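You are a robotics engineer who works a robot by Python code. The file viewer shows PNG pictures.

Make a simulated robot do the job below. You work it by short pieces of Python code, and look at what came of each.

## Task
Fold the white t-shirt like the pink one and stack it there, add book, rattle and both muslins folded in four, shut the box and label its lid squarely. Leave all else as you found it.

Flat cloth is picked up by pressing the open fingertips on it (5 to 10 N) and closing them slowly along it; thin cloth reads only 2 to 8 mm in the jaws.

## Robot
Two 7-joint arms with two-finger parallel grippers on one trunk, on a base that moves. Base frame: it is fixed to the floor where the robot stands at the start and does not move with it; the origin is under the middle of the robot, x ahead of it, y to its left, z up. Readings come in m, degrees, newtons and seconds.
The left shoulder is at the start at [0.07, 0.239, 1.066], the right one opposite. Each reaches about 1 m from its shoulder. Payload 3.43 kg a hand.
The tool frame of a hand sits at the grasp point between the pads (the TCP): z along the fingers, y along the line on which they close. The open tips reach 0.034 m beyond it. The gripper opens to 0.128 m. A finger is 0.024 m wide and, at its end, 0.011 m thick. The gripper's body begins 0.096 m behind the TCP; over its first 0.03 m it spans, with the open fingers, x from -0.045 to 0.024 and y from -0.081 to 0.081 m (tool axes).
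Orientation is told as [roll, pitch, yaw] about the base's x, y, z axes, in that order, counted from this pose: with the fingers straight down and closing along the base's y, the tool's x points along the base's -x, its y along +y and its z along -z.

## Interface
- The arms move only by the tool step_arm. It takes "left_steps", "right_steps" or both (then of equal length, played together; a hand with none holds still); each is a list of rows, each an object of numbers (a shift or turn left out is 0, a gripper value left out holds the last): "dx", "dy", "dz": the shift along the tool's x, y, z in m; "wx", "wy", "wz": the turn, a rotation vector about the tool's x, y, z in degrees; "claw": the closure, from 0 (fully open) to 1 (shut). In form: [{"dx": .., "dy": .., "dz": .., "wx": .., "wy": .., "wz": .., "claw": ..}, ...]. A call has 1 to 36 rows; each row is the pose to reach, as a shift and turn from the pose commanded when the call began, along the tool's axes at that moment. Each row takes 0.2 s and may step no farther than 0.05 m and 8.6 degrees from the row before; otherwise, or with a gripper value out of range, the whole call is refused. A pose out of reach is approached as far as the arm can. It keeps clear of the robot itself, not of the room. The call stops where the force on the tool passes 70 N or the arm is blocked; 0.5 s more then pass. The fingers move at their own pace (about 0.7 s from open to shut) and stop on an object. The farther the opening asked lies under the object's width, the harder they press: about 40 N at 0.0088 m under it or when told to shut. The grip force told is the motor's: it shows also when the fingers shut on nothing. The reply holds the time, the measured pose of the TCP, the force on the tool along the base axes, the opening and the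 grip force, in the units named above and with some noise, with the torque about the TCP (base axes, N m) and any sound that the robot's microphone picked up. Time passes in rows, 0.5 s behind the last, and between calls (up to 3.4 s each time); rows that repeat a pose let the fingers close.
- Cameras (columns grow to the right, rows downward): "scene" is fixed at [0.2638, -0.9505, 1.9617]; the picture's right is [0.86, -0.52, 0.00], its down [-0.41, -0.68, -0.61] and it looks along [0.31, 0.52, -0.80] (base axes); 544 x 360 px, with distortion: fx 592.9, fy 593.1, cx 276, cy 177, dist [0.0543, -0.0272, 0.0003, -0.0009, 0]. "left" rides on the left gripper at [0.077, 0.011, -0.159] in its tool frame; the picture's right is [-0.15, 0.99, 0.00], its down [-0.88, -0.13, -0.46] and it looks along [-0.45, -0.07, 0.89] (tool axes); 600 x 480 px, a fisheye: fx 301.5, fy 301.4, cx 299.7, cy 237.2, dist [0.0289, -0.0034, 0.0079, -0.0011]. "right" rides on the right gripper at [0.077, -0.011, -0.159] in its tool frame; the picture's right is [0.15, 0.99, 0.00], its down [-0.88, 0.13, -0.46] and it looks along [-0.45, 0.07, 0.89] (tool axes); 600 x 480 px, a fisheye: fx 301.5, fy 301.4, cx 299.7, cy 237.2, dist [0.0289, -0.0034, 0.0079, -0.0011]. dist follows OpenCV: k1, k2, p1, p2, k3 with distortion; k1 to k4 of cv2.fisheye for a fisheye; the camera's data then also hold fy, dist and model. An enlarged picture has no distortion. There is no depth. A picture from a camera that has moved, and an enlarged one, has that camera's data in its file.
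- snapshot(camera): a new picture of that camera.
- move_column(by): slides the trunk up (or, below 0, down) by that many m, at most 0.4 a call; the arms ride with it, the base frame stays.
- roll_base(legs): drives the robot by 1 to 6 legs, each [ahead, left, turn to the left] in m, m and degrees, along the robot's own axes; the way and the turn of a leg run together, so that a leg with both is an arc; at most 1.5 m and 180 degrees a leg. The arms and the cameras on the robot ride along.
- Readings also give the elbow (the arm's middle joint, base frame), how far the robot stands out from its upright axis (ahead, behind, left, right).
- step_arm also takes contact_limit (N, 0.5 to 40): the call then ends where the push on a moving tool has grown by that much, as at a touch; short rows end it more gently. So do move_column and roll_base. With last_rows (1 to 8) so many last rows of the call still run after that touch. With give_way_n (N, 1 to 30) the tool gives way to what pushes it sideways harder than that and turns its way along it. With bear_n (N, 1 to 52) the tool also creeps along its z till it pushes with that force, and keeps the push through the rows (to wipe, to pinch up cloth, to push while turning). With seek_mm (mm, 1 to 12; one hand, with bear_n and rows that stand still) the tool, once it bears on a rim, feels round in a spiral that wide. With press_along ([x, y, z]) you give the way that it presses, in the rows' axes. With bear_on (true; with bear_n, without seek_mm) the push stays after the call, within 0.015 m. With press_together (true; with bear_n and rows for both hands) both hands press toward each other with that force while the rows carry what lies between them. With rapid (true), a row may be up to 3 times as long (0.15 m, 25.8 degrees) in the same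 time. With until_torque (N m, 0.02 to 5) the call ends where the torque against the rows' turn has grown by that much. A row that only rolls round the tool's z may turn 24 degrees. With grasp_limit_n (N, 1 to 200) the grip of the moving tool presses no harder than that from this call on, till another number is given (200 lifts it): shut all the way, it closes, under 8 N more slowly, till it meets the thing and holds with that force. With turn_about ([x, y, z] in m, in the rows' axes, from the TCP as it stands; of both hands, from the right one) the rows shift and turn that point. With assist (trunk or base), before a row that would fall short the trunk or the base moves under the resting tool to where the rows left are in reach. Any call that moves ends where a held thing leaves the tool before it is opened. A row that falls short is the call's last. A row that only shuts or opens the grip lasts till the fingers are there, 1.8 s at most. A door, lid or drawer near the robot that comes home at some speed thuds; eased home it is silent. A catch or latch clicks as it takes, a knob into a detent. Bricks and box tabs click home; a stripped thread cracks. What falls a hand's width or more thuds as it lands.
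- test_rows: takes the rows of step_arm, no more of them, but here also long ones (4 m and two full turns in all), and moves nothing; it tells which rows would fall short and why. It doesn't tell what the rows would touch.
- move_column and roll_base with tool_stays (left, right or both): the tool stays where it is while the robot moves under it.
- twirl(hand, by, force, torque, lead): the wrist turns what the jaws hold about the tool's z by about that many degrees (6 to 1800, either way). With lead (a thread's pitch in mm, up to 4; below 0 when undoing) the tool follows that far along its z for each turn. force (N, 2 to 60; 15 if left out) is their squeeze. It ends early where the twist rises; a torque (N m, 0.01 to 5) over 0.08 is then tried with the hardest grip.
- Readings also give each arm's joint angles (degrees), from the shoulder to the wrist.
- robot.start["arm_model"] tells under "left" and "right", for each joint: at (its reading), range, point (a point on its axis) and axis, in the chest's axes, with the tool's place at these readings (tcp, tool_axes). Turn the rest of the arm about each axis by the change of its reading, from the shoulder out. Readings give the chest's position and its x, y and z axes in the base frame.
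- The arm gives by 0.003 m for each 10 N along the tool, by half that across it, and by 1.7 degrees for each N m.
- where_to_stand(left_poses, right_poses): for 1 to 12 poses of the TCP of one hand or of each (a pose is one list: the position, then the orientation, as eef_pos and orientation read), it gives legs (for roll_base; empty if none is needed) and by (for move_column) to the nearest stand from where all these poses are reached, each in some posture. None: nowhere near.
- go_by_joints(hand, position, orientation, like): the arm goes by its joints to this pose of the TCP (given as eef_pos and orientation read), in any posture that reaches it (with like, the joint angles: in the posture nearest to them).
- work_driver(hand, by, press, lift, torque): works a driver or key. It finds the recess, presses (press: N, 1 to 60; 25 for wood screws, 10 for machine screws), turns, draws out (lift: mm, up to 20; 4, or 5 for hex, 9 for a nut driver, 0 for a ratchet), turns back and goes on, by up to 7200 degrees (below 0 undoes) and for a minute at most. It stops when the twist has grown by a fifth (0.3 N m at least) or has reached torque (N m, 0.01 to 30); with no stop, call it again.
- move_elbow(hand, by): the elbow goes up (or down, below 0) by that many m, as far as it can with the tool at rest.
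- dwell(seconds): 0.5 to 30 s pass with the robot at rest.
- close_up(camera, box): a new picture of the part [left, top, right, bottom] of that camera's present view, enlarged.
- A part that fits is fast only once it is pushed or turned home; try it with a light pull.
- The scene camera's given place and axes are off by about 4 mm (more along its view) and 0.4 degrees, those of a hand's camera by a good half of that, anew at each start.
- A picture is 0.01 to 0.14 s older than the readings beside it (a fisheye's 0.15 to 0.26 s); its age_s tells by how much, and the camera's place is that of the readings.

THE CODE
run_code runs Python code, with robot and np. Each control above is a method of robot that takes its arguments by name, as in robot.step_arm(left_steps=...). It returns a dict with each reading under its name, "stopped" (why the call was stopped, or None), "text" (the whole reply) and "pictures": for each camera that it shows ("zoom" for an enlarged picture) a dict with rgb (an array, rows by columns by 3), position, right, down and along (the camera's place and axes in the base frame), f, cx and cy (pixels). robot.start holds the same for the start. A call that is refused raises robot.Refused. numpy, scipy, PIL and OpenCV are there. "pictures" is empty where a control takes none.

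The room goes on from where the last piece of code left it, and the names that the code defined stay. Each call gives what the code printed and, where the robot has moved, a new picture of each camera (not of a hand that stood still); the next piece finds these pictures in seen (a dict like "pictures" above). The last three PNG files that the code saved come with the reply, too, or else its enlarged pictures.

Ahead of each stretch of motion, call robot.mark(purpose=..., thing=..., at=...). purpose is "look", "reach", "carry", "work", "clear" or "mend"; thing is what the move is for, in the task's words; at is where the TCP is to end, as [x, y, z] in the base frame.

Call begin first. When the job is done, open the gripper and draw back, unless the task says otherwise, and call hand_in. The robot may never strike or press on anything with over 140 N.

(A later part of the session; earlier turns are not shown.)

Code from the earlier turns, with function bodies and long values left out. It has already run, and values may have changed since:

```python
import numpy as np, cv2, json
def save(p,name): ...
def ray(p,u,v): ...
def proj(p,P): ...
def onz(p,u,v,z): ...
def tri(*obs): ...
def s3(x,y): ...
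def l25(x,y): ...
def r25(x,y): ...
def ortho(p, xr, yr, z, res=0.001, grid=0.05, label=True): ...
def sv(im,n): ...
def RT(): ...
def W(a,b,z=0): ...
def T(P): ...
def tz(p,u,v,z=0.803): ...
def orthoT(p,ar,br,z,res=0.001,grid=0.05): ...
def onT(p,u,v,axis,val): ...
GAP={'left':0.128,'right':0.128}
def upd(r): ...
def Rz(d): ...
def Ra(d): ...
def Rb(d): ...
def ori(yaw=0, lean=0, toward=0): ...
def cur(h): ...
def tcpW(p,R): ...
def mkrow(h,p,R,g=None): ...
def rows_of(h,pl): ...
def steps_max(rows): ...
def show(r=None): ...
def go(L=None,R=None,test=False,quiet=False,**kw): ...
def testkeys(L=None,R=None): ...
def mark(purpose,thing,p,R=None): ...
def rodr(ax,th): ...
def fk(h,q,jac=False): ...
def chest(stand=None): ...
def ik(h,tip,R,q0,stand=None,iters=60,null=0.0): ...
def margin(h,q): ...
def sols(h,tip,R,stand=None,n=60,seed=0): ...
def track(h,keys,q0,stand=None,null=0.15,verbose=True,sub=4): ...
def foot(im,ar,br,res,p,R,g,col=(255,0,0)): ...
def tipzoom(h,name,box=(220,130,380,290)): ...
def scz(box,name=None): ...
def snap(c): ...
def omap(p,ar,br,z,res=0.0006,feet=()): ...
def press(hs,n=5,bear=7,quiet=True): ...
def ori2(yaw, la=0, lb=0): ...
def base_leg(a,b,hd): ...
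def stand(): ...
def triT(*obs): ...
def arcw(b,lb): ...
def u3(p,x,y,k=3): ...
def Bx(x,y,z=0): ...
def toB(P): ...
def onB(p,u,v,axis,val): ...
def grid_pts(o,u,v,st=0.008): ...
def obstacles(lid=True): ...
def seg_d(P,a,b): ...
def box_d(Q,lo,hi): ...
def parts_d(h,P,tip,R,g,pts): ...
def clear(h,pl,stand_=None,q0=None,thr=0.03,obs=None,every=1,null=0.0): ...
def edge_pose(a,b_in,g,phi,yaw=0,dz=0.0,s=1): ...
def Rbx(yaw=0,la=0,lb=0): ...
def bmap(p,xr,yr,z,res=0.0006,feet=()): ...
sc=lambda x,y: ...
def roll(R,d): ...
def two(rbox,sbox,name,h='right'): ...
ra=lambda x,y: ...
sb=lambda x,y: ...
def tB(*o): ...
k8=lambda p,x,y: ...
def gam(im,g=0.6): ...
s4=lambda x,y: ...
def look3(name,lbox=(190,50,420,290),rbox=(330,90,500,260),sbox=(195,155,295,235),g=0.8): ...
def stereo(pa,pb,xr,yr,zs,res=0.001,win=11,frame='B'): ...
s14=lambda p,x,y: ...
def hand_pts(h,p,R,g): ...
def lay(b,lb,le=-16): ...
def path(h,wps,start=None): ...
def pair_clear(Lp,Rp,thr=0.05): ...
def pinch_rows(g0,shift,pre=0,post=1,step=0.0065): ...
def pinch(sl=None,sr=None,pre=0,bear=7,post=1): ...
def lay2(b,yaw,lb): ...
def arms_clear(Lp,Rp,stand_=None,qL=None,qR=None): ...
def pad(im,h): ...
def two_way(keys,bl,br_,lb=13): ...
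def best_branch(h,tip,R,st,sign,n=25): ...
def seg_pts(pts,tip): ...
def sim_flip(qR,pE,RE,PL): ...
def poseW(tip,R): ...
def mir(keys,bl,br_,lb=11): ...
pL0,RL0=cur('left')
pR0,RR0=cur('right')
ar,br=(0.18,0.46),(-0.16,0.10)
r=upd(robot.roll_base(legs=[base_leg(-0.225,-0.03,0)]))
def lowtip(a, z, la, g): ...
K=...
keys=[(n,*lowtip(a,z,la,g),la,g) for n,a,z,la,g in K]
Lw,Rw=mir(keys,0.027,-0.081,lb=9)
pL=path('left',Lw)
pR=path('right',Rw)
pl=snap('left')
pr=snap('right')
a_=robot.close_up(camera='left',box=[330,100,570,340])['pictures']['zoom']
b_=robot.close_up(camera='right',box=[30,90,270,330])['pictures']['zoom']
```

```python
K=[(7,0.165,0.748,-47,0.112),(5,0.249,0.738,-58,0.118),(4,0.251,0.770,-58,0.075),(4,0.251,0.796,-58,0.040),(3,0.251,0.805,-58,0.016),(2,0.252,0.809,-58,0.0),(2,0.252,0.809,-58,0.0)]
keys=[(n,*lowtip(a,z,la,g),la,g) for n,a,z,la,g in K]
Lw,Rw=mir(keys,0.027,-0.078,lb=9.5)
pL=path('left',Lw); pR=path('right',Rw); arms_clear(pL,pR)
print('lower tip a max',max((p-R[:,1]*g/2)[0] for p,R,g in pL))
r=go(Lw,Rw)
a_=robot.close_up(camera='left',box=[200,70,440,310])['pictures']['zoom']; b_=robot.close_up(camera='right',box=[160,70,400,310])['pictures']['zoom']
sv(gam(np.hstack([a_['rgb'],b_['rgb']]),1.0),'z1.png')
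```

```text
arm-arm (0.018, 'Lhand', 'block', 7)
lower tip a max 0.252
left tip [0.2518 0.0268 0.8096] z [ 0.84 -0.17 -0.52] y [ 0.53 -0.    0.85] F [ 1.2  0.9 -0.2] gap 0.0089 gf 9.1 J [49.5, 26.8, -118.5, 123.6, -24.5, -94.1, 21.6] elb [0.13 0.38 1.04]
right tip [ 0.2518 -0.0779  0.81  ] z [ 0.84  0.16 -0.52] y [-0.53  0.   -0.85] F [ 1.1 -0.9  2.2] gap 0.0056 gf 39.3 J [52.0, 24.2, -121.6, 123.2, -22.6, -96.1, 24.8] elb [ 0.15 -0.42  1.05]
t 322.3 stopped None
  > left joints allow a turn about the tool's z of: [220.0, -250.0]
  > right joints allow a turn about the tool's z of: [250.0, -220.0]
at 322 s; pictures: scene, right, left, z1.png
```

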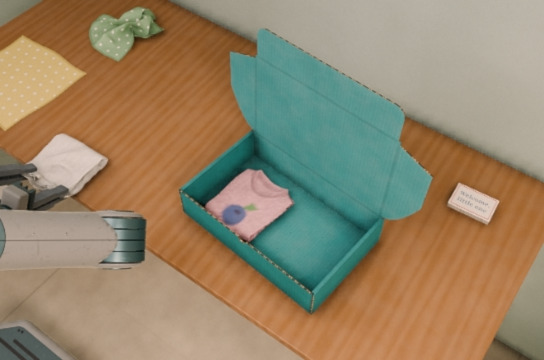

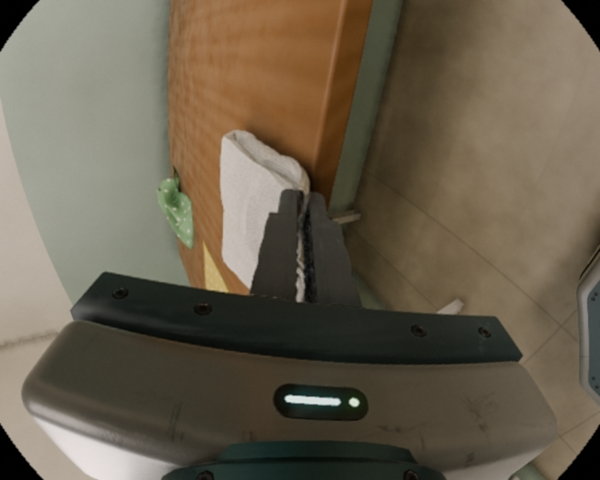

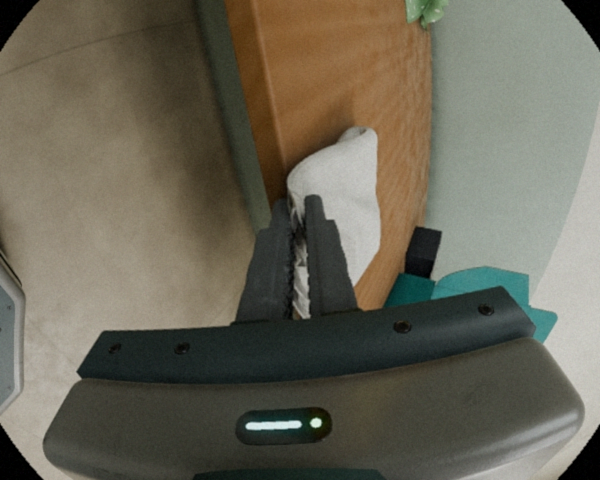

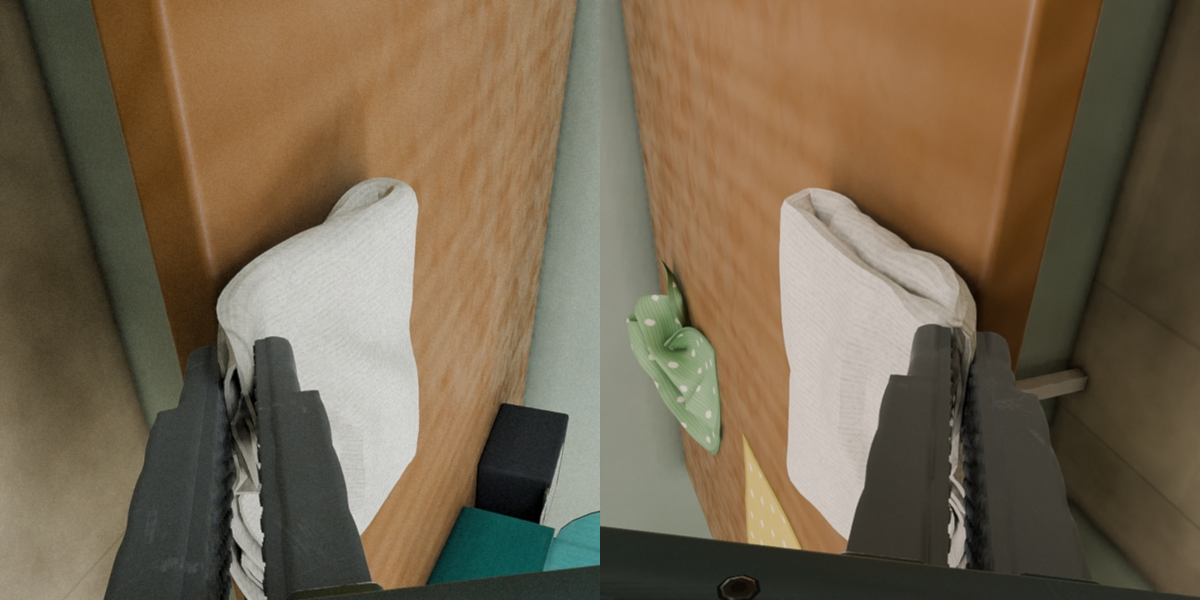

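```python
GAP['left']=GAP['right']=0.0001
mark('carry','white t-shirt',Bx(0.04,0.138,0.85),Rbx(-90,-22,10))
Lw,Rw=mir([(4,0.268,0.862,-48,0.0),(4,0.315,0.918,-33,None),(4,0.372,0.965,-20,None),(5,0.392,1.065,-10,None)],0.027,-0.078,lb=9.5)
pL=path('left',Lw); pR=path('right',Rw); clear('left',pL,every=4); clear('right',pR,every=4); arms_clear(pL,pR)
r=go(Lw,Rw)
a_=robot.close_up(camera='left',box=[180,50,440,310])['pictures']['zoom']; b_=robot.close_up(camera='right',box=[160,50,420,310])['pictures']['zoom']
sv(gam(np.hstack([a_['rgb'],b_['rgb']]),1.0),'z1.png')
```

```text
left ikerr 0.0 margin(deg,joint,row) (11, 4, 5) qend [ 89.  29. -86. 105.  82. -82. -14.] elb [0.23 0.39 1.31] | {}
right ikerr 0.0 margin(deg,joint,row) (12, 4, 6) qend [ 91.  28. -90. 105.  84. -79. -13.] elb [ 0.24 -0.44  1.32] | {}
arm-arm (0.018, 'Lhand', 'block', 1)
left tip [0.3921 0.0275 1.0648] z [ 0.17 -0.17 -0.97] y [ 0.99 -0.    0.17] F [-0.7  0.2 -0.7] gap 0.0085 gf 6.9 J [88.8, 29.4, -85.9, 106.4, 82.5, -82.0, -13.8] elb [0.23 0.39 1.31]
right tip [ 0.3921 -0.077   1.0644] z [ 0.17  0.16 -0.97] y [-0.98 -0.01 -0.17] F [-0.5 -1.3 -0.4] gap 0.0056 gf 38.2 J [90.4, 28.2, -88.1, 105.9, 83.0, -80.5, -12.9] elb [ 0.24 -0.44  1.32]
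t 326.2 stopped None
  > left joints allow a turn about the tool's z of: [150.0, -190.0]
  > right joints allow a turn about the tool's z of: [190.0, -160.0]
at 327 s; pictures: scene, right, left, z1.png
```

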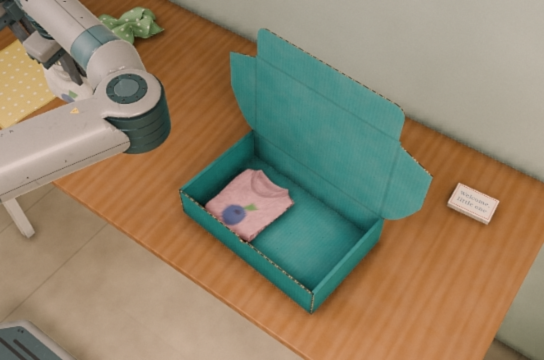

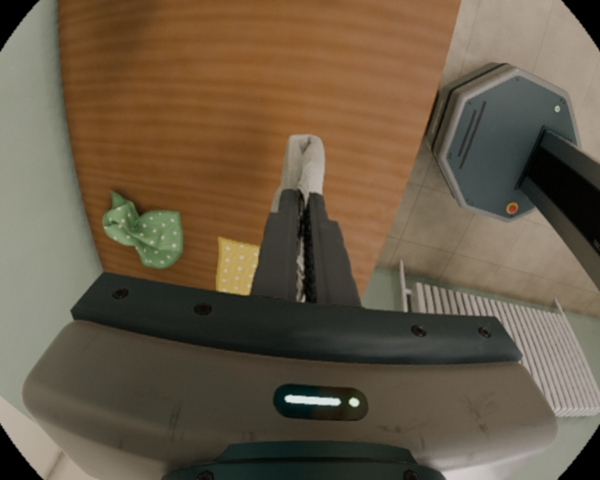

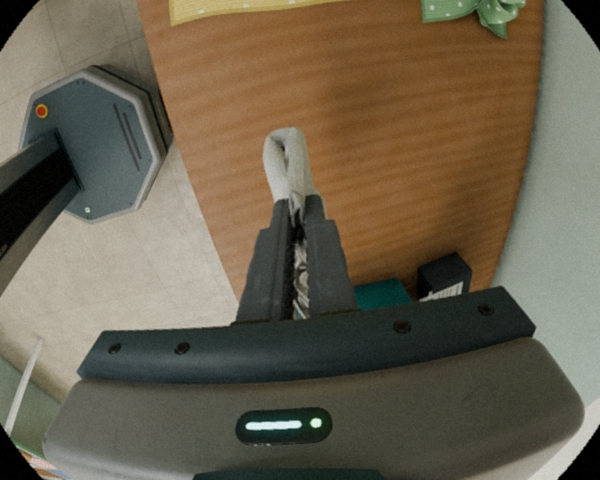

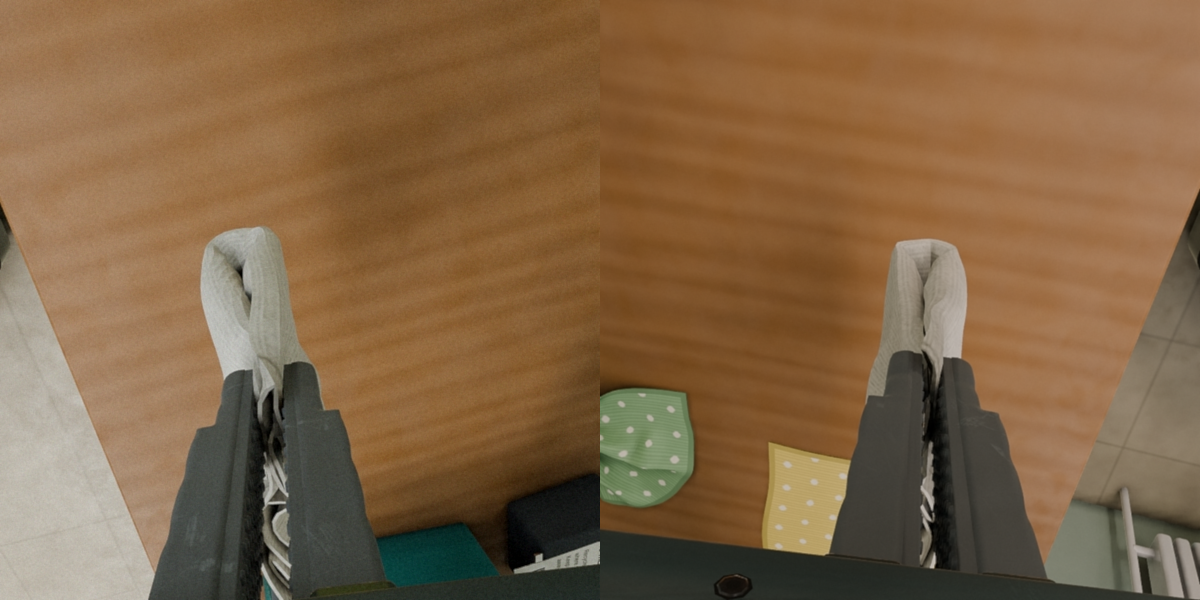

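```python
r=upd(robot.roll_base(legs=[base_leg(-0.201,-0.405,-5.4)])); show(r); print(stand())
print(toB(cur('left')[0]),toB(cur('right')[0]))
pl=snap('left'); pr=snap('right')
```

```text
left tip [ 0.4225 -0.4009  1.0644] z [ 0.15 -0.18 -0.97] y [ 0.98 -0.09  0.17] F [ 0.1  0.2 -0.7] gap 0.0085 gf 7.7 J [88.8, 29.4, -85.9, 106.4, 82.4, -82.0, -13.7] elb [ 0.3  -0.02  1.31]
right tip [ 0.4129 -0.5047  1.0643] z [ 0.18  0.15 -0.97] y [-0.98  0.08 -0.17] F [-0.3 -0.3  0.1] gap 0.0056 gf 38.1 J [90.4, 28.3, -88.1, 105.9, 83.0, -80.5, -13.0] elb [ 0.22 -0.85  1.32]
t 330.1 stopped None
(array([-0.196, -0.403]), -5.6, 1.3138)
[-0.07019086  0.13951703  1.06436615] [-0.07002957  0.03526084  1.06425748]
at 330 s; pictures: scene, right, left
```

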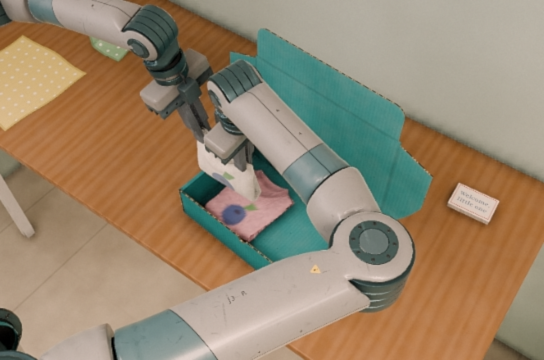

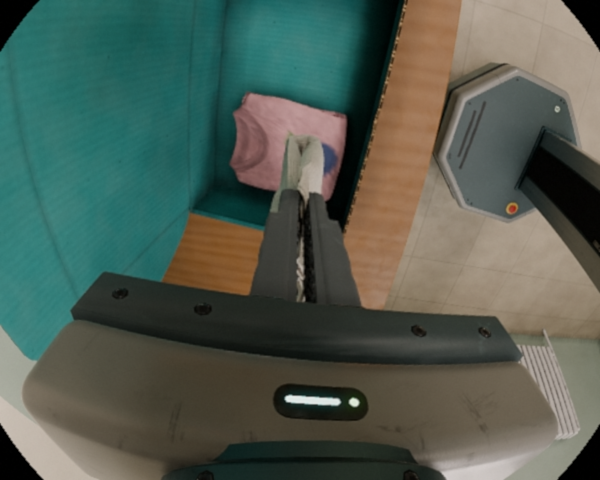

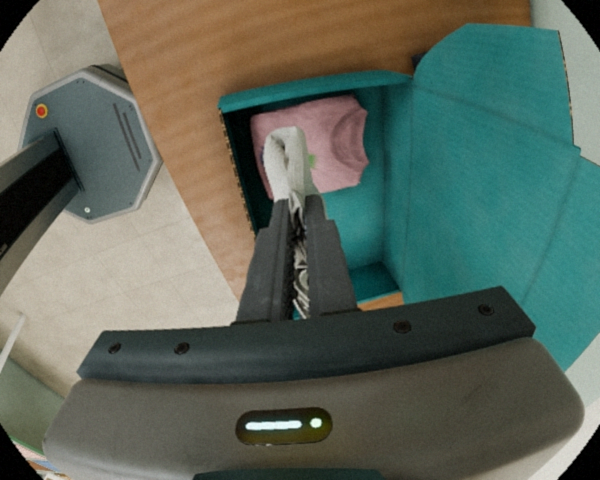

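```python
xr,yr=(-0.14,0.14),(-0.05,0.22)
sv(np.hstack([bmap(pl,xr,yr,0.816,0.0004),bmap(pr,xr,yr,0.816,0.0004)]),'o1.png')
a_=robot.close_up(camera='left',box=[205,50,425,270])['pictures']['zoom']; b_=robot.close_up(camera='right',box=[175,50,395,270])['pictures']['zoom']; c_z=scz((170,115,305,245))
sv(np.hstack([a_['rgb'],b_['rgb'],pad(c_z['rgb'],600)]),'z1.png')
```

```text
at 330 s; pictures: o1.png, z1.png
```

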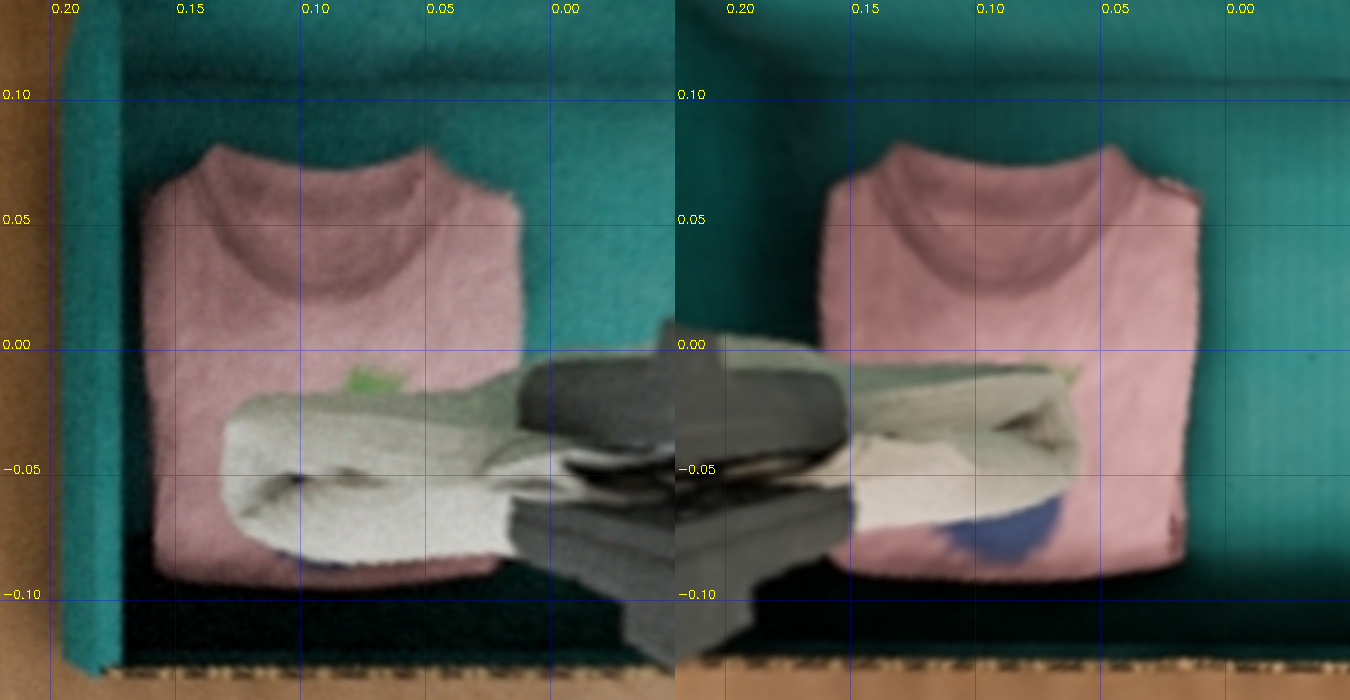

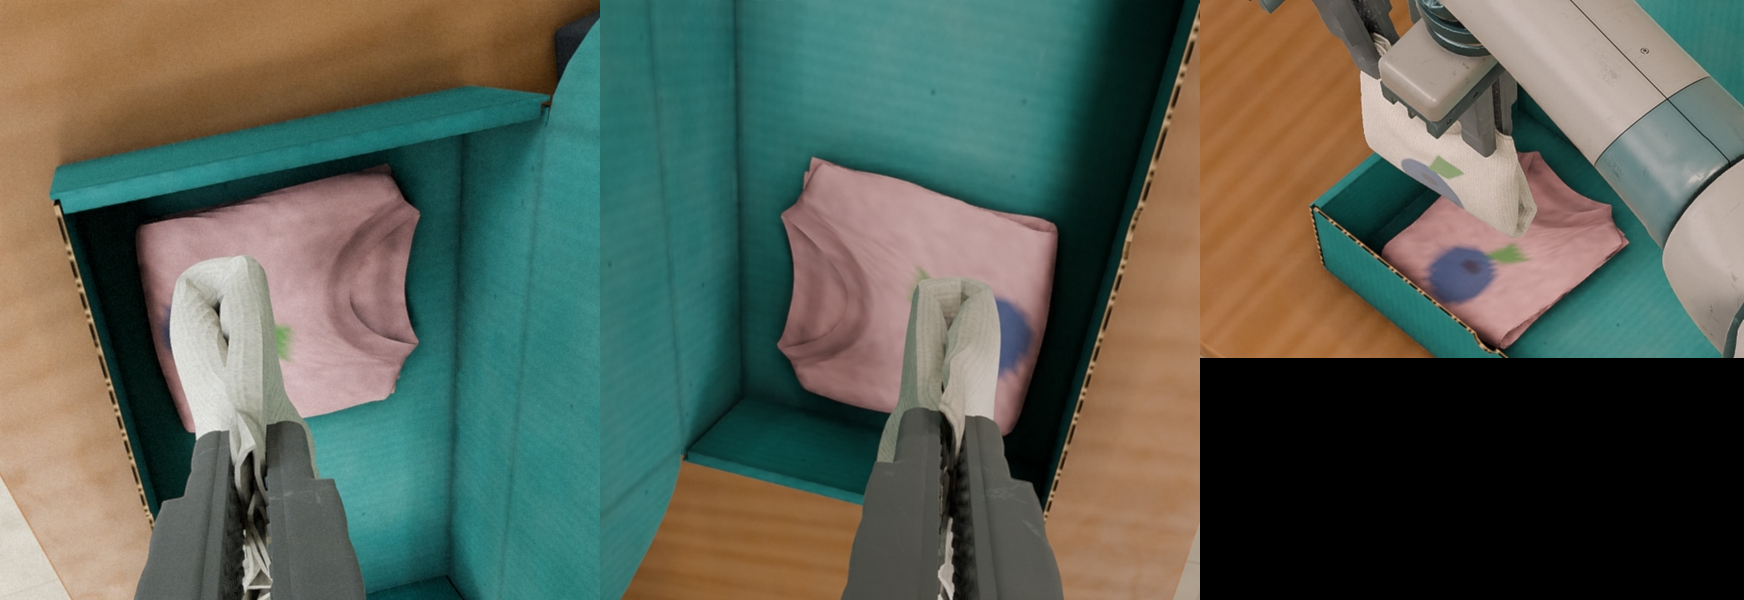

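```python
print('L end',[onB(a_,u_,v_,1,0.162) for u_,v_ in((180,275),(222,258),(260,268))])
print('R end',[onB(b_,u_,v_,1,0.013) for u_,v_ in((320,281),(358,279),(392,290))])
print('R end tri',tB((b_,320,281),(c_z,332,226)),tB((b_,385,285),(c_z,318,233)))
def mirB(keys,yl,yr_,lb=9.5):
    L=[(n,Bx(x,yl,z),Rbx(-90,la,lb),g) for n,x,z,la,g in keys]
    R=[(n,Bx(x,yr_,z),Rbx(90,la,-lb),g) for n,x,z,la,g in keys]
    return L,R
keys=[(6,-0.078,0.965,-2,None),(4,-0.052,0.945,-5,None),(4,-0.01,0.918,-12,None),(4,0.025,0.885,-18,None),(4,0.043,0.85,-22,None),(4,0.05,0.87,-22,0.03),(4,0.075,0.85,-27,0.02)]
Lw,Rw=mirB(keys,0.140,0.0355)
pL=path('left',Lw); pR=path('right',Rw); clear('left',pL,thr=0.04); clear('right',pR,thr=0.04); arms_clear(pL,pR)
```

```text
L end [array([-0.0749,  0.162 ,  0.9434]), array([-0.0547,  0.162 ,  0.9315]), array([-0.0426,  0.162 ,  0.9567])]
R end [array([-0.0412,  0.013 ,  0.9821]), array([-0.0538,  0.013 ,  0.9697]), array([-0.0682,  0.013 ,  0.974 ])]
R end tri (array([-0.027,  0.035,  0.91 ]), [0.0009, 0.0009]) (array([-0.063,  0.016,  0.957]), [0.0011, 0.0011])
left ikerr 0.0001 margin(deg,joint,row) (34, 6, 1) qend [ 71.  22. -95.  80.  52. -56. -22.] elb [ 0.29 -0.07  1.18] | {'walls-body': (0.039, 30), 'walls-fing': (0.018, 30), 'lid-body': (0.039, 30), 'lid-fing': (0.033, 30)}
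right ikerr 0.0 margin(deg,joint,row) (35, 6, 1) qend [ 72.  21. -97.  80.  53. -55. -20.] elb [ 0.23 -0.8   1.19] | {'walls-fing': (0.024, 30), 'lid-body': (0.039, 30), 'lid-fing': (0.032, 30)}
arm-arm (0.017, 'Lhand', 'block', 1)
at 330 s; pictures: none, as the robot has not moved
```

```python
keys=[(5,-0.080,1.0,3,None),(4,-0.061,0.955,13,None),(4,-0.022,0.931,9,None),(4,0.012,0.895,0,None)]
Lw,Rw=mirB(keys,0.140,0.0355)
pL=path('left',Lw); pR=path('right',Rw); clear('left',pL,thr=0.04); clear('right',pR,thr=0.04); arms_clear(pL,pR)
mark('carry','white t-shirt',Bx(0.012,0.140,0.895),Rbx(-90,0,9.5))
go(Lw,Rw,test=True)
```

```text
left ikerr 0.0 margin(deg,joint,row) (29, 6, 9) qend [ 77.  19. -90.  72.  85. -74. -38.] elb [ 0.31 -0.1   1.22] | {'walls-fing': (0.029, 17), 'lid-body': (0.038, 17)}
right ikerr 0.0 margin(deg,joint,row) (31, 6, 9) qend [ 78.  18. -92.  71.  86. -73. -37.] elb [ 0.25 -0.78  1.22] | {'lid-body': (0.038, 17)}
arm-arm (0.017, 'Lhand', 'block', 1)
{'left_steps': (17, (np.float64(0.014), np.float64(2.57))), 'right_steps': (17, (np.float64(0.014), np.float64(2.6)))}
every row is in reach
at 330 s; pictures: scene
```

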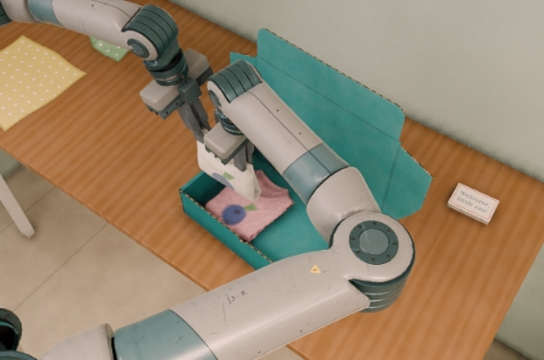

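```python
r=go(Lw,Rw)
def lookB(name='z1.png',lb=(180,50,440,310),rb=(160,50,420,310),sb=(170,135,305,260)):
    global a_,b_,c_z
    a_=robot.close_up(camera='left',box=list(lb))['pictures']['zoom']; b_=robot.close_up(camera='right',box=list(rb))['pictures']['zoom']; c_z=scz(sb)
    sv(np.hstack([a_['rgb'],b_['rgb'],pad(c_z['rgb'],600)]),name)
lookB()
```

```text
left tip [ 0.5046 -0.4072  0.8949] z [-0.02 -0.16 -0.99] y [ 1.   -0.09 -0.  ] F [-1.1  0.2  0.1] gap 0.0081 gf 7.2 J [76.3, 19.4, -89.4, 72.5, 84.6, -74.7, -37.5] elb [ 0.31 -0.09  1.22]
right tip [ 0.4948 -0.5111  0.8947] z [ 0.02  0.17 -0.99] y [-1.    0.09 -0.  ] F [-0.9 -1.   1.5] gap 0.0056 gf 37.7 J [77.1, 18.6, -91.0, 72.4, 85.2, -73.5, -36.6] elb [ 0.24 -0.79  1.22]
t 334.3 stopped None
  > left joints allow a turn about the tool's z of: [130.0, -210.0]
  > right joints allow a turn about the tool's z of: [210.0, -130.0]
at 334 s; pictures: scene, right, left, z1.png
```

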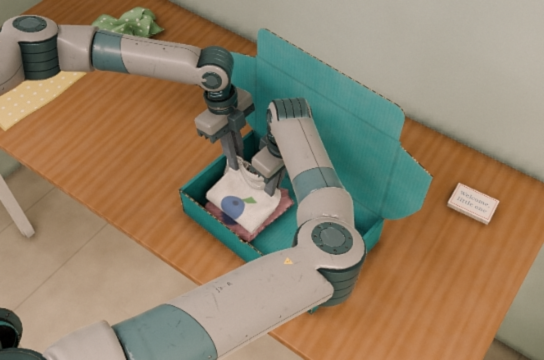

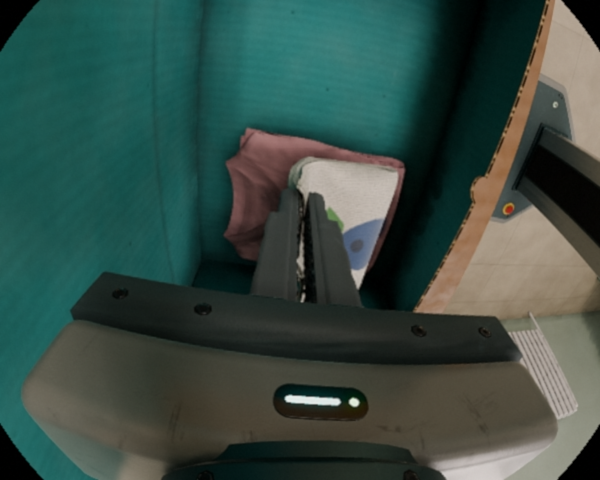

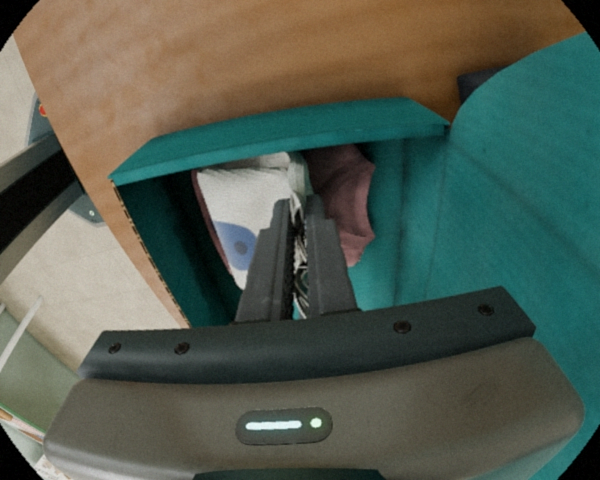

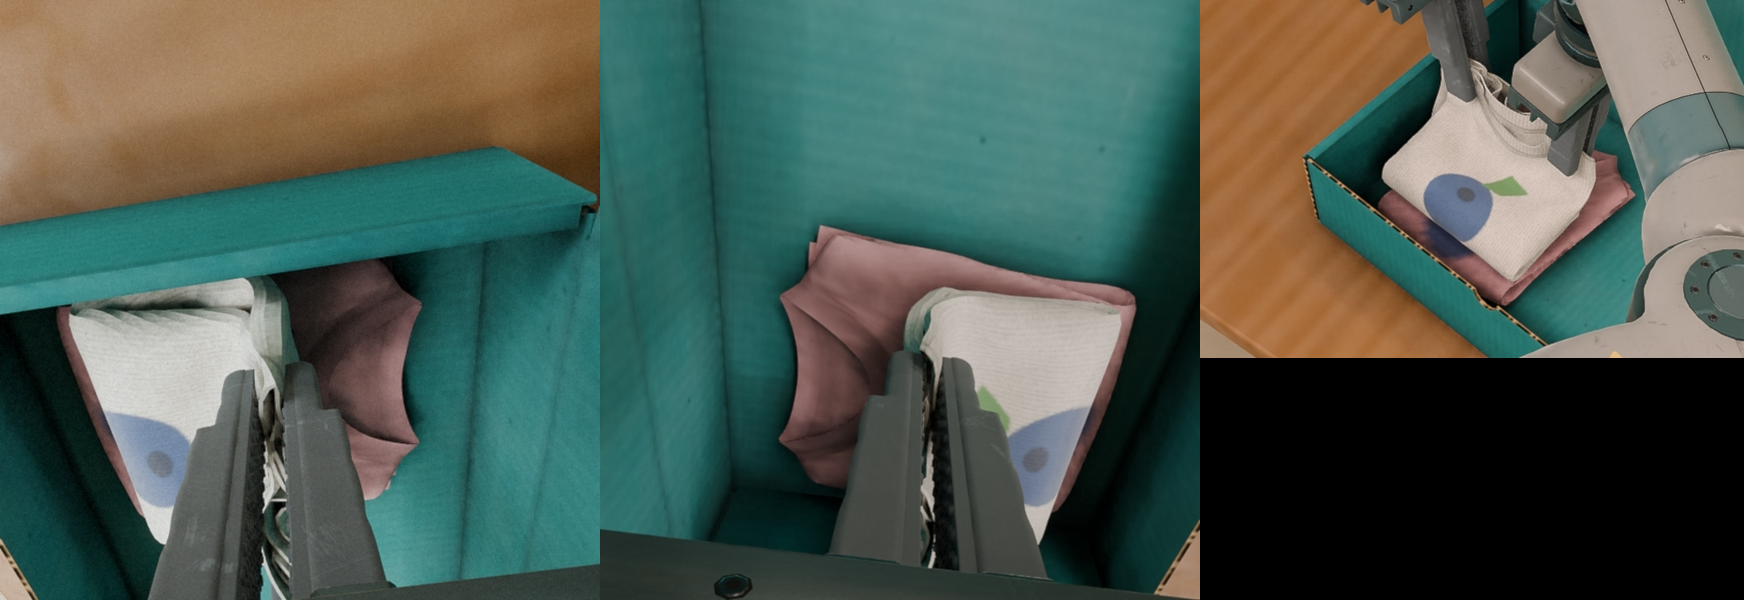

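```python
print('L',tB((a_,72,314),(c_z,183,170)),'R',tB((b_,520,314),(c_z,312,280)),'berry',tB((a_,160,462),(b_,436,459),(c_z,266,194)))
print('R bend',onB(b_,350,290,1,0.013),'L bend',onB(a_,250,280,1,0.162))
```

```text
L (array([-0.069,  0.162,  0.847]), [0.0008, 0.0008]) R (array([-0.071,  0.02 ,  0.833]), [0.0002, 0.0002]) berry (array([-0.048,  0.088,  0.859]), [0.0004, 0.0014, 0.0014])
R bend [0.0064 0.013  0.8552] L bend [0.0072 0.162  0.8387]
at 334 s; pictures: none, as the robot has not moved
```

```python
k1=[(4,0.038,0.874,-6,None)]
k2=[(3,0.049,0.877,-11,0.03),(4,0.066,0.89,-18,0.03),(4,0.05,0.945,-16,0.03)]
Lw,Rw=mirB(k1+k2,0.140,0.0355)
pL=path('left',Lw); pR=path('right',Rw); clear('left',pL,thr=0.04); clear('right',pR,thr=0.04)
r=go(*mirB(k1,0.140,0.0355),quiet=True)
mark('clear','white t-shirt',Bx(0.05,0.140,0.945),Rbx(-90,-16,9.5))
r=go(*mirB(k2,0.140,0.0355))
lookB(lb=(130,60,390,320),rb=(220,60,480,320))
```

```text
left ikerr 0.0 margin(deg,joint,row) (41, 2, 3) qend [ 80.  23. -91.  83.  71. -68. -28.] elb [ 0.31 -0.07  1.24] | {'walls-fing': (0.026, 8), 'lid-body': (0.024, 9), 'lid-fing': (0.028, 11)}
right ikerr 0.0 margin(deg,joint,row) (41, 2, 4) qend [ 81.  22. -92.  83.  72. -67. -27.] elb [ 0.24 -0.81  1.25] | {'walls-fing': (0.029, 11), 'lid-body': (0.024, 9), 'lid-fing': (0.028, 11)}
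left tip [ 0.5425 -0.4111  0.9444] z [ 0.26 -0.19 -0.95] y [ 0.96 -0.09  0.28] F [-0.4  0.1 -0.6] gap 0.0303 gf 0.0 J [80.5, 23.3, -91.6, 84.1, 71.7, -67.7, -27.3] elb [ 0.3  -0.07  1.25]
right tip [ 0.5328 -0.5158  0.9445] z [ 0.28  0.14 -0.95] y [-0.96  0.09 -0.27] F [-0.1 -0.8 -0.4] gap 0.0296 gf 0.0 J [81.6, 22.3, -93.4, 83.5, 72.7, -66.7, -26.6] elb [ 0.24 -0.81  1.25]
t 338.7 stopped None
  > left joints allow a turn about the tool's z of: [140.0, -250.0]
  > right joints allow a turn about the tool's z of: [250.0, -140.0]
at 339 s; pictures: scene, right, left, z1.png
```

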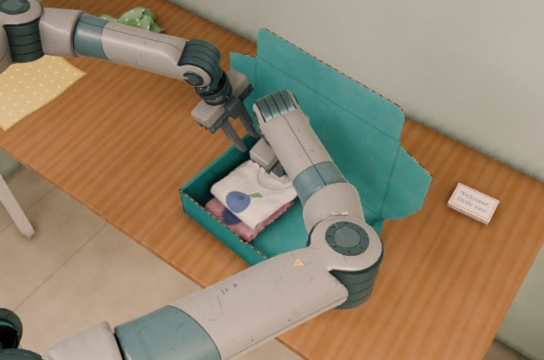

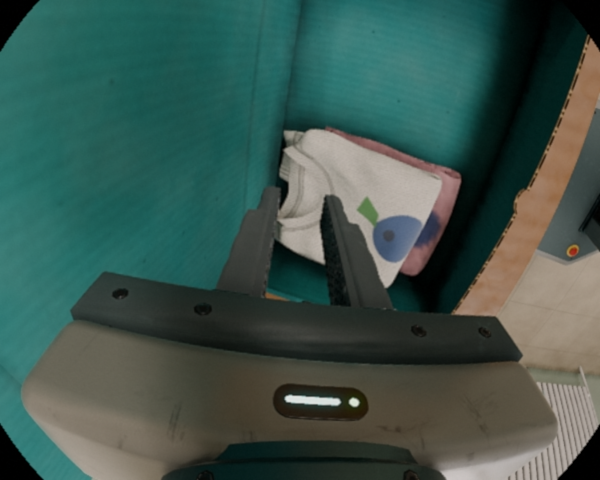

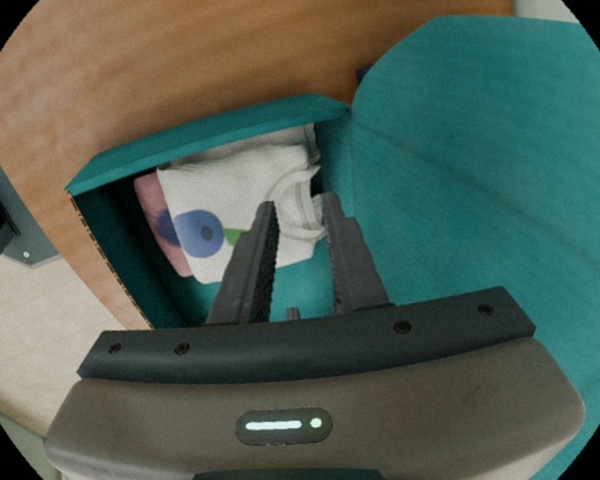

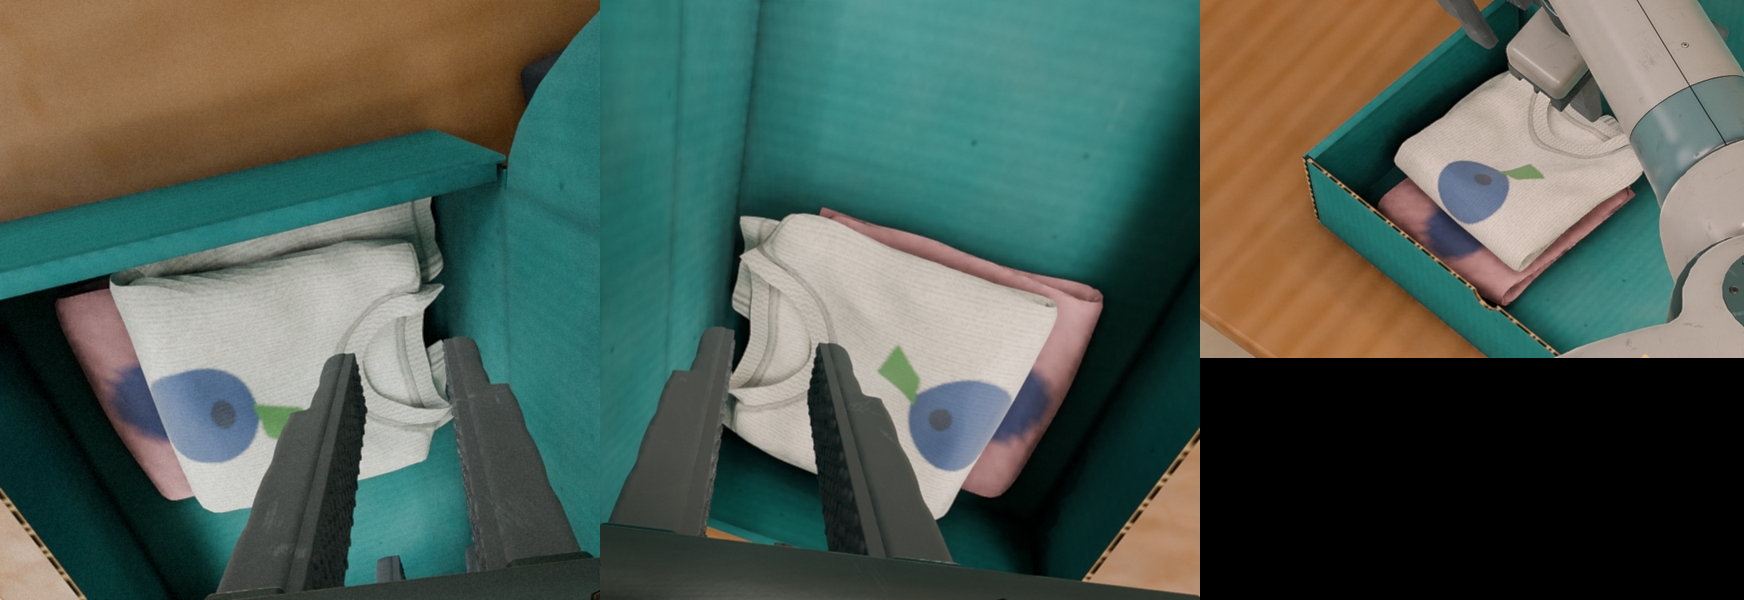

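```python
print('fold L',tB((a_,112,283),(b_,338,517),(c_z,196,156)))
print('fold R',tB((a_,213,510),(b_,455,304),(c_z,323,269)))
print('berry',tB((a_,223,415),(b_,339,419),(c_z,283,180)))
print('leaf',tB((b_,297,347),(c_z,344,176)))
print('neck L',tB((a_,443,287),(b_,128,392)),'neck R',tB((a_,453,410),(b_,147,251)))
print('pink front R',tB((a_,172,498),(b_,501,292),(c_z,310,302)),'pink front L',tB((a_,57,302),(b_,392,495)))
print('hem R',tB((b_,141,217),(a_,443,340)))
pl=snap('left'); pr=snap('right')
sv(np.hstack([bmap(pl,xr,yr,0.835,0.0004),bmap(pr,xr,yr,0.835,0.0004)]),'o1.png')
```

```text
fold L (array([-0.052,  0.165,  0.845]), [0.0018, 0.0023, 0.0009])
fold R (array([-0.059,  0.019,  0.84 ]), [0.0019, 0.0022, 0.0025])
berry (array([-0.028,  0.09 ,  0.856]), [0.0011, 0.0017, 0.001])
leaf (array([0.006, 0.056, 0.856]), [0.0006, 0.0006])
neck L (array([0.099, 0.121, 0.843]), [0.0032, 0.0032]) neck R (array([0.099, 0.035, 0.836]), [0.0028, 0.0028])
pink front R (array([-0.081,  0.016,  0.817]), [0.0018, 0.0009, 0.0018]) pink front L (array([-0.082,  0.155,  0.821]), [0.0034, 0.0034])
hem R (array([0.125, 0.041, 0.76 ]), [0.0006, 0.0006])
at 339 s; pictures: o1.png
```

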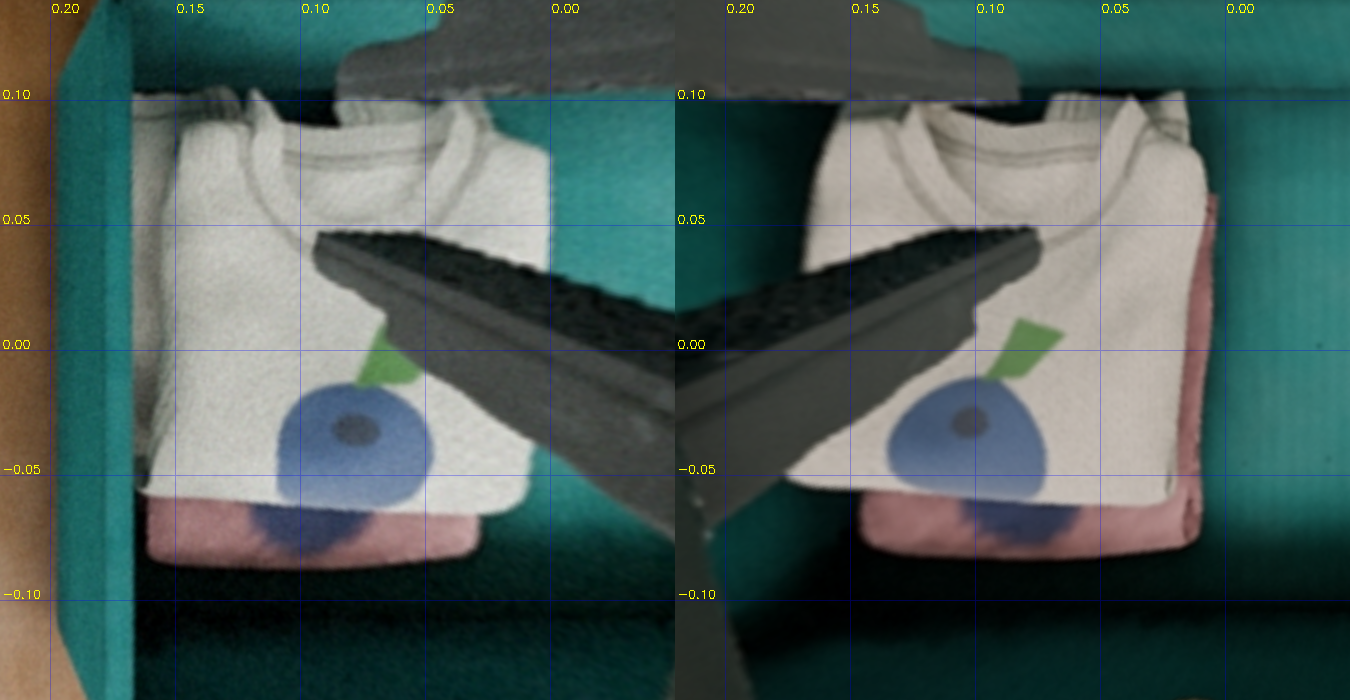

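```python
def scoopB(h,xn,y,keys,lb=9.5):
    # keys: n, far inner edge (x rel. nose, z), lean, gap
    s=1 if h=='left' else -1; out=[]
    for n,dx,z,la,g in keys:
        ph=np.radians(-la); out.append((n,Bx(xn+dx-g/2*np.cos(ph),y,z-g/2*np.sin(ph)),Rbx(-90*s,la,lb*s),g))
    return out
K=[(5,0.032,0.895,-17,0.037),(5,0.029,0.836,-17,0.037),(4,0.029,0.835,-17,0.014),(2,0.029,0.835,-17,0.007)]
Lw=scoopB('left',-0.058,0.139,K); Rw=scoopB('right',-0.063,0.038,K)
pL=path('left',Lw); pR=path('right',Rw); clear('left',pL,thr=0.04); clear('right',pR,thr=0.04); arms_clear(pL,pR)
```

```text
left ikerr 0.0 margin(deg,joint,row) (43, 4, 5) qend [ 71.  26. -97.  95.  57. -63. -14.] elb [ 0.29 -0.04  1.18] | {'walls-fing': (0.016, 10)}
right ikerr 0.0 margin(deg,joint,row) (42, 4, 5) qend [ 72.  25. -99.  95.  57. -62. -12.] elb [ 0.22 -0.83  1.19] | {'walls-fing': (0.011, 10)}
arm-arm (0.014, 'Lhand', 'block', 5)
at 339 s; pictures: none, as the robot has not moved
```

```python
mark('mend','white t-shirt',Lw[-1][1],Lw[-1][2])
r=go(Lw,Rw)
lookB(lb=(190,70,450,330),rb=(150,60,410,320))
```

```text
left tip [ 0.4592 -0.4062  0.8363] z [ 0.27 -0.19 -0.94] y [ 0.95 -0.09  0.29] F [-1.7  0.6  1.2] gap 0.0089 gf 8.4 J [70.9, 26.1, -96.8, 95.4, 56.0, -63.3, -13.8] elb [ 0.28 -0.04  1.18]
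right tip [ 0.4458 -0.5059  0.8357] z [ 0.3   0.14 -0.94] y [-0.95  0.09 -0.29] F [-1.1 -0.3  0.7] gap 0.0115 gf 0.5 J [71.9, 25.4, -98.5, 95.7, 56.2, -62.6, -12.0] elb [ 0.21 -0.83  1.18]
t 343.2 stopped stopped in row 16 (right hand): the held thing left the tool; the commanded pose is now the measured one
  > left joints allow a turn about the tool's z of: [180.0, -250.0]
  > right joints allow a turn about the tool's z of: [240.0, -190.0]
  > stopped in row 16 (right hand): the held thing left the tool; the commanded pose is now the measured one
at 343 s; pictures: scene, right, left, z1.png
```

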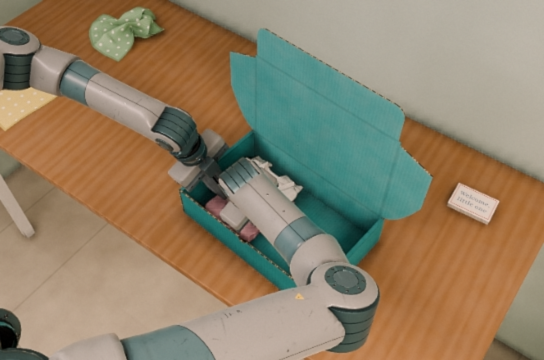

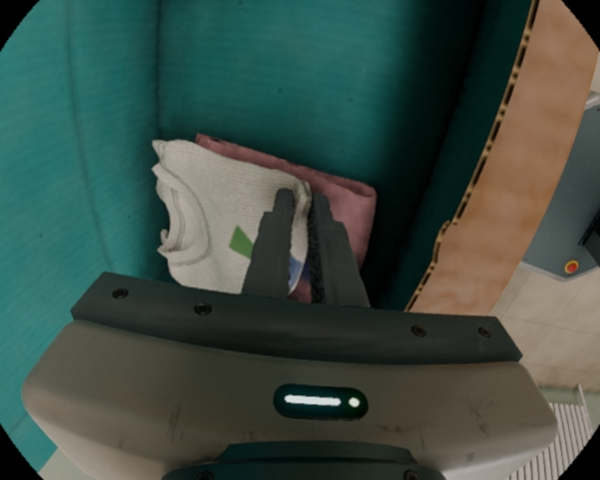

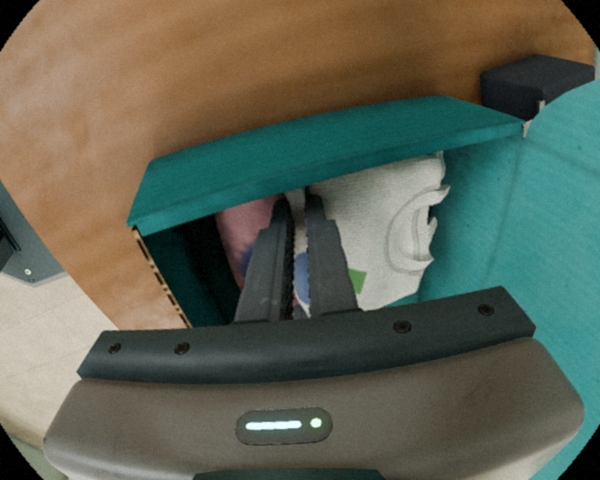

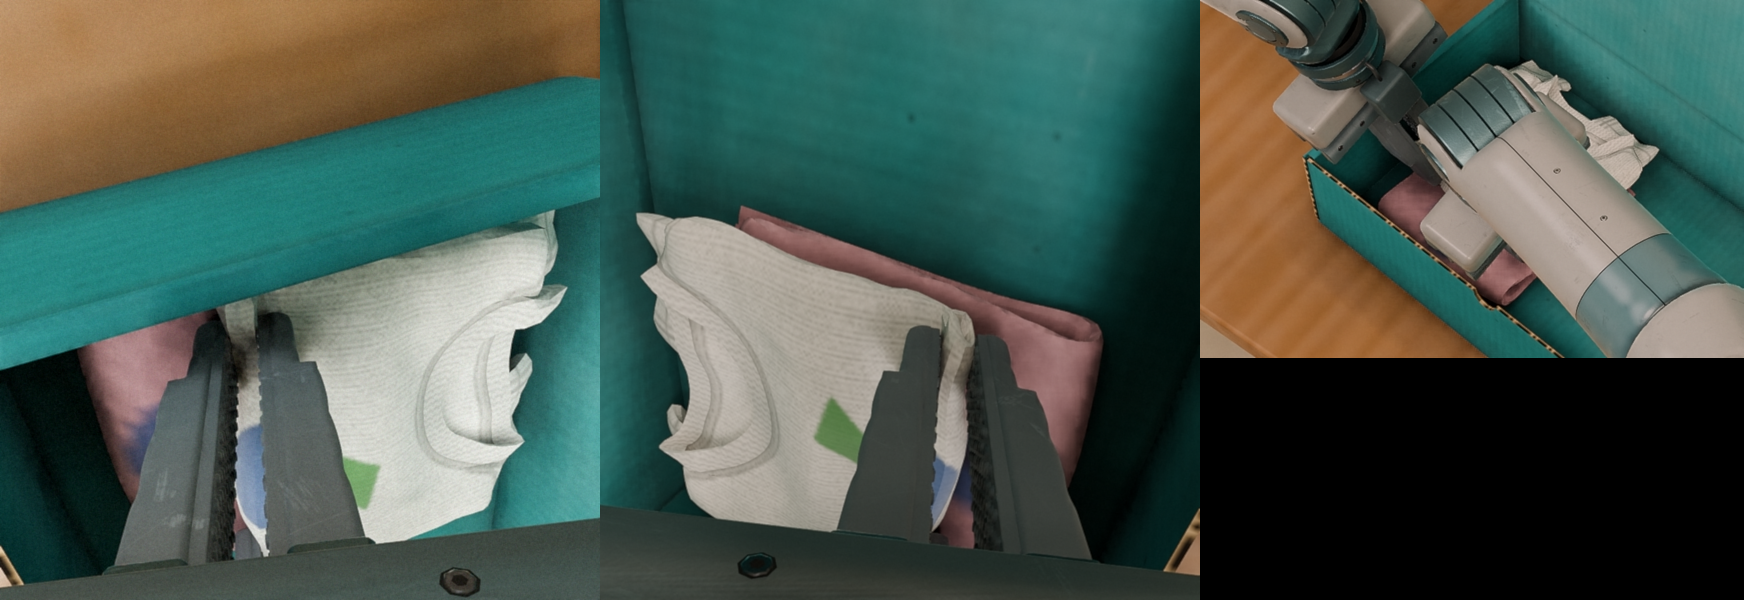

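```python
GAP['right']=0.0115; GAP['left']=0.007
r=go([(3,None,None,None)],[(1,None,None,0.004),(2,None,None,None)])
print(toB(cur('left')[0]),toB(cur('right')[0]))
lookB(lb=(220,110,380,270),rb=(220,110,380,270))
```

```text
left tip [ 0.4593 -0.4056  0.8361] z [ 0.27 -0.19 -0.94] y [ 0.95 -0.09  0.29] F [-1.6  0.   1.4] gap 0.0089 gf 8.8 J [70.9, 26.2, -96.8, 95.4, 56.0, -63.2, -13.9] elb [ 0.28 -0.04  1.18]
right tip [ 0.4462 -0.5052  0.836 ] z [ 0.3   0.14 -0.94] y [-0.95  0.09 -0.29] F [-0.9 -0.8  0.8] gap 0.007 gf 16.2 J [71.9, 25.3, -98.5, 95.6, 56.3, -62.7, -12.0] elb [ 0.21 -0.83  1.18]
t 343.9 stopped None
  > left joints allow a turn about the tool's z of: [180.0, -250.0]
  > right joints allow a turn about the tool's z of: [240.0, -190.0]
[-0.03313531  0.13830511  0.83612898] [-0.03690045  0.03784876  0.83600313]
at 344 s; pictures: scene, right, z1.png
```

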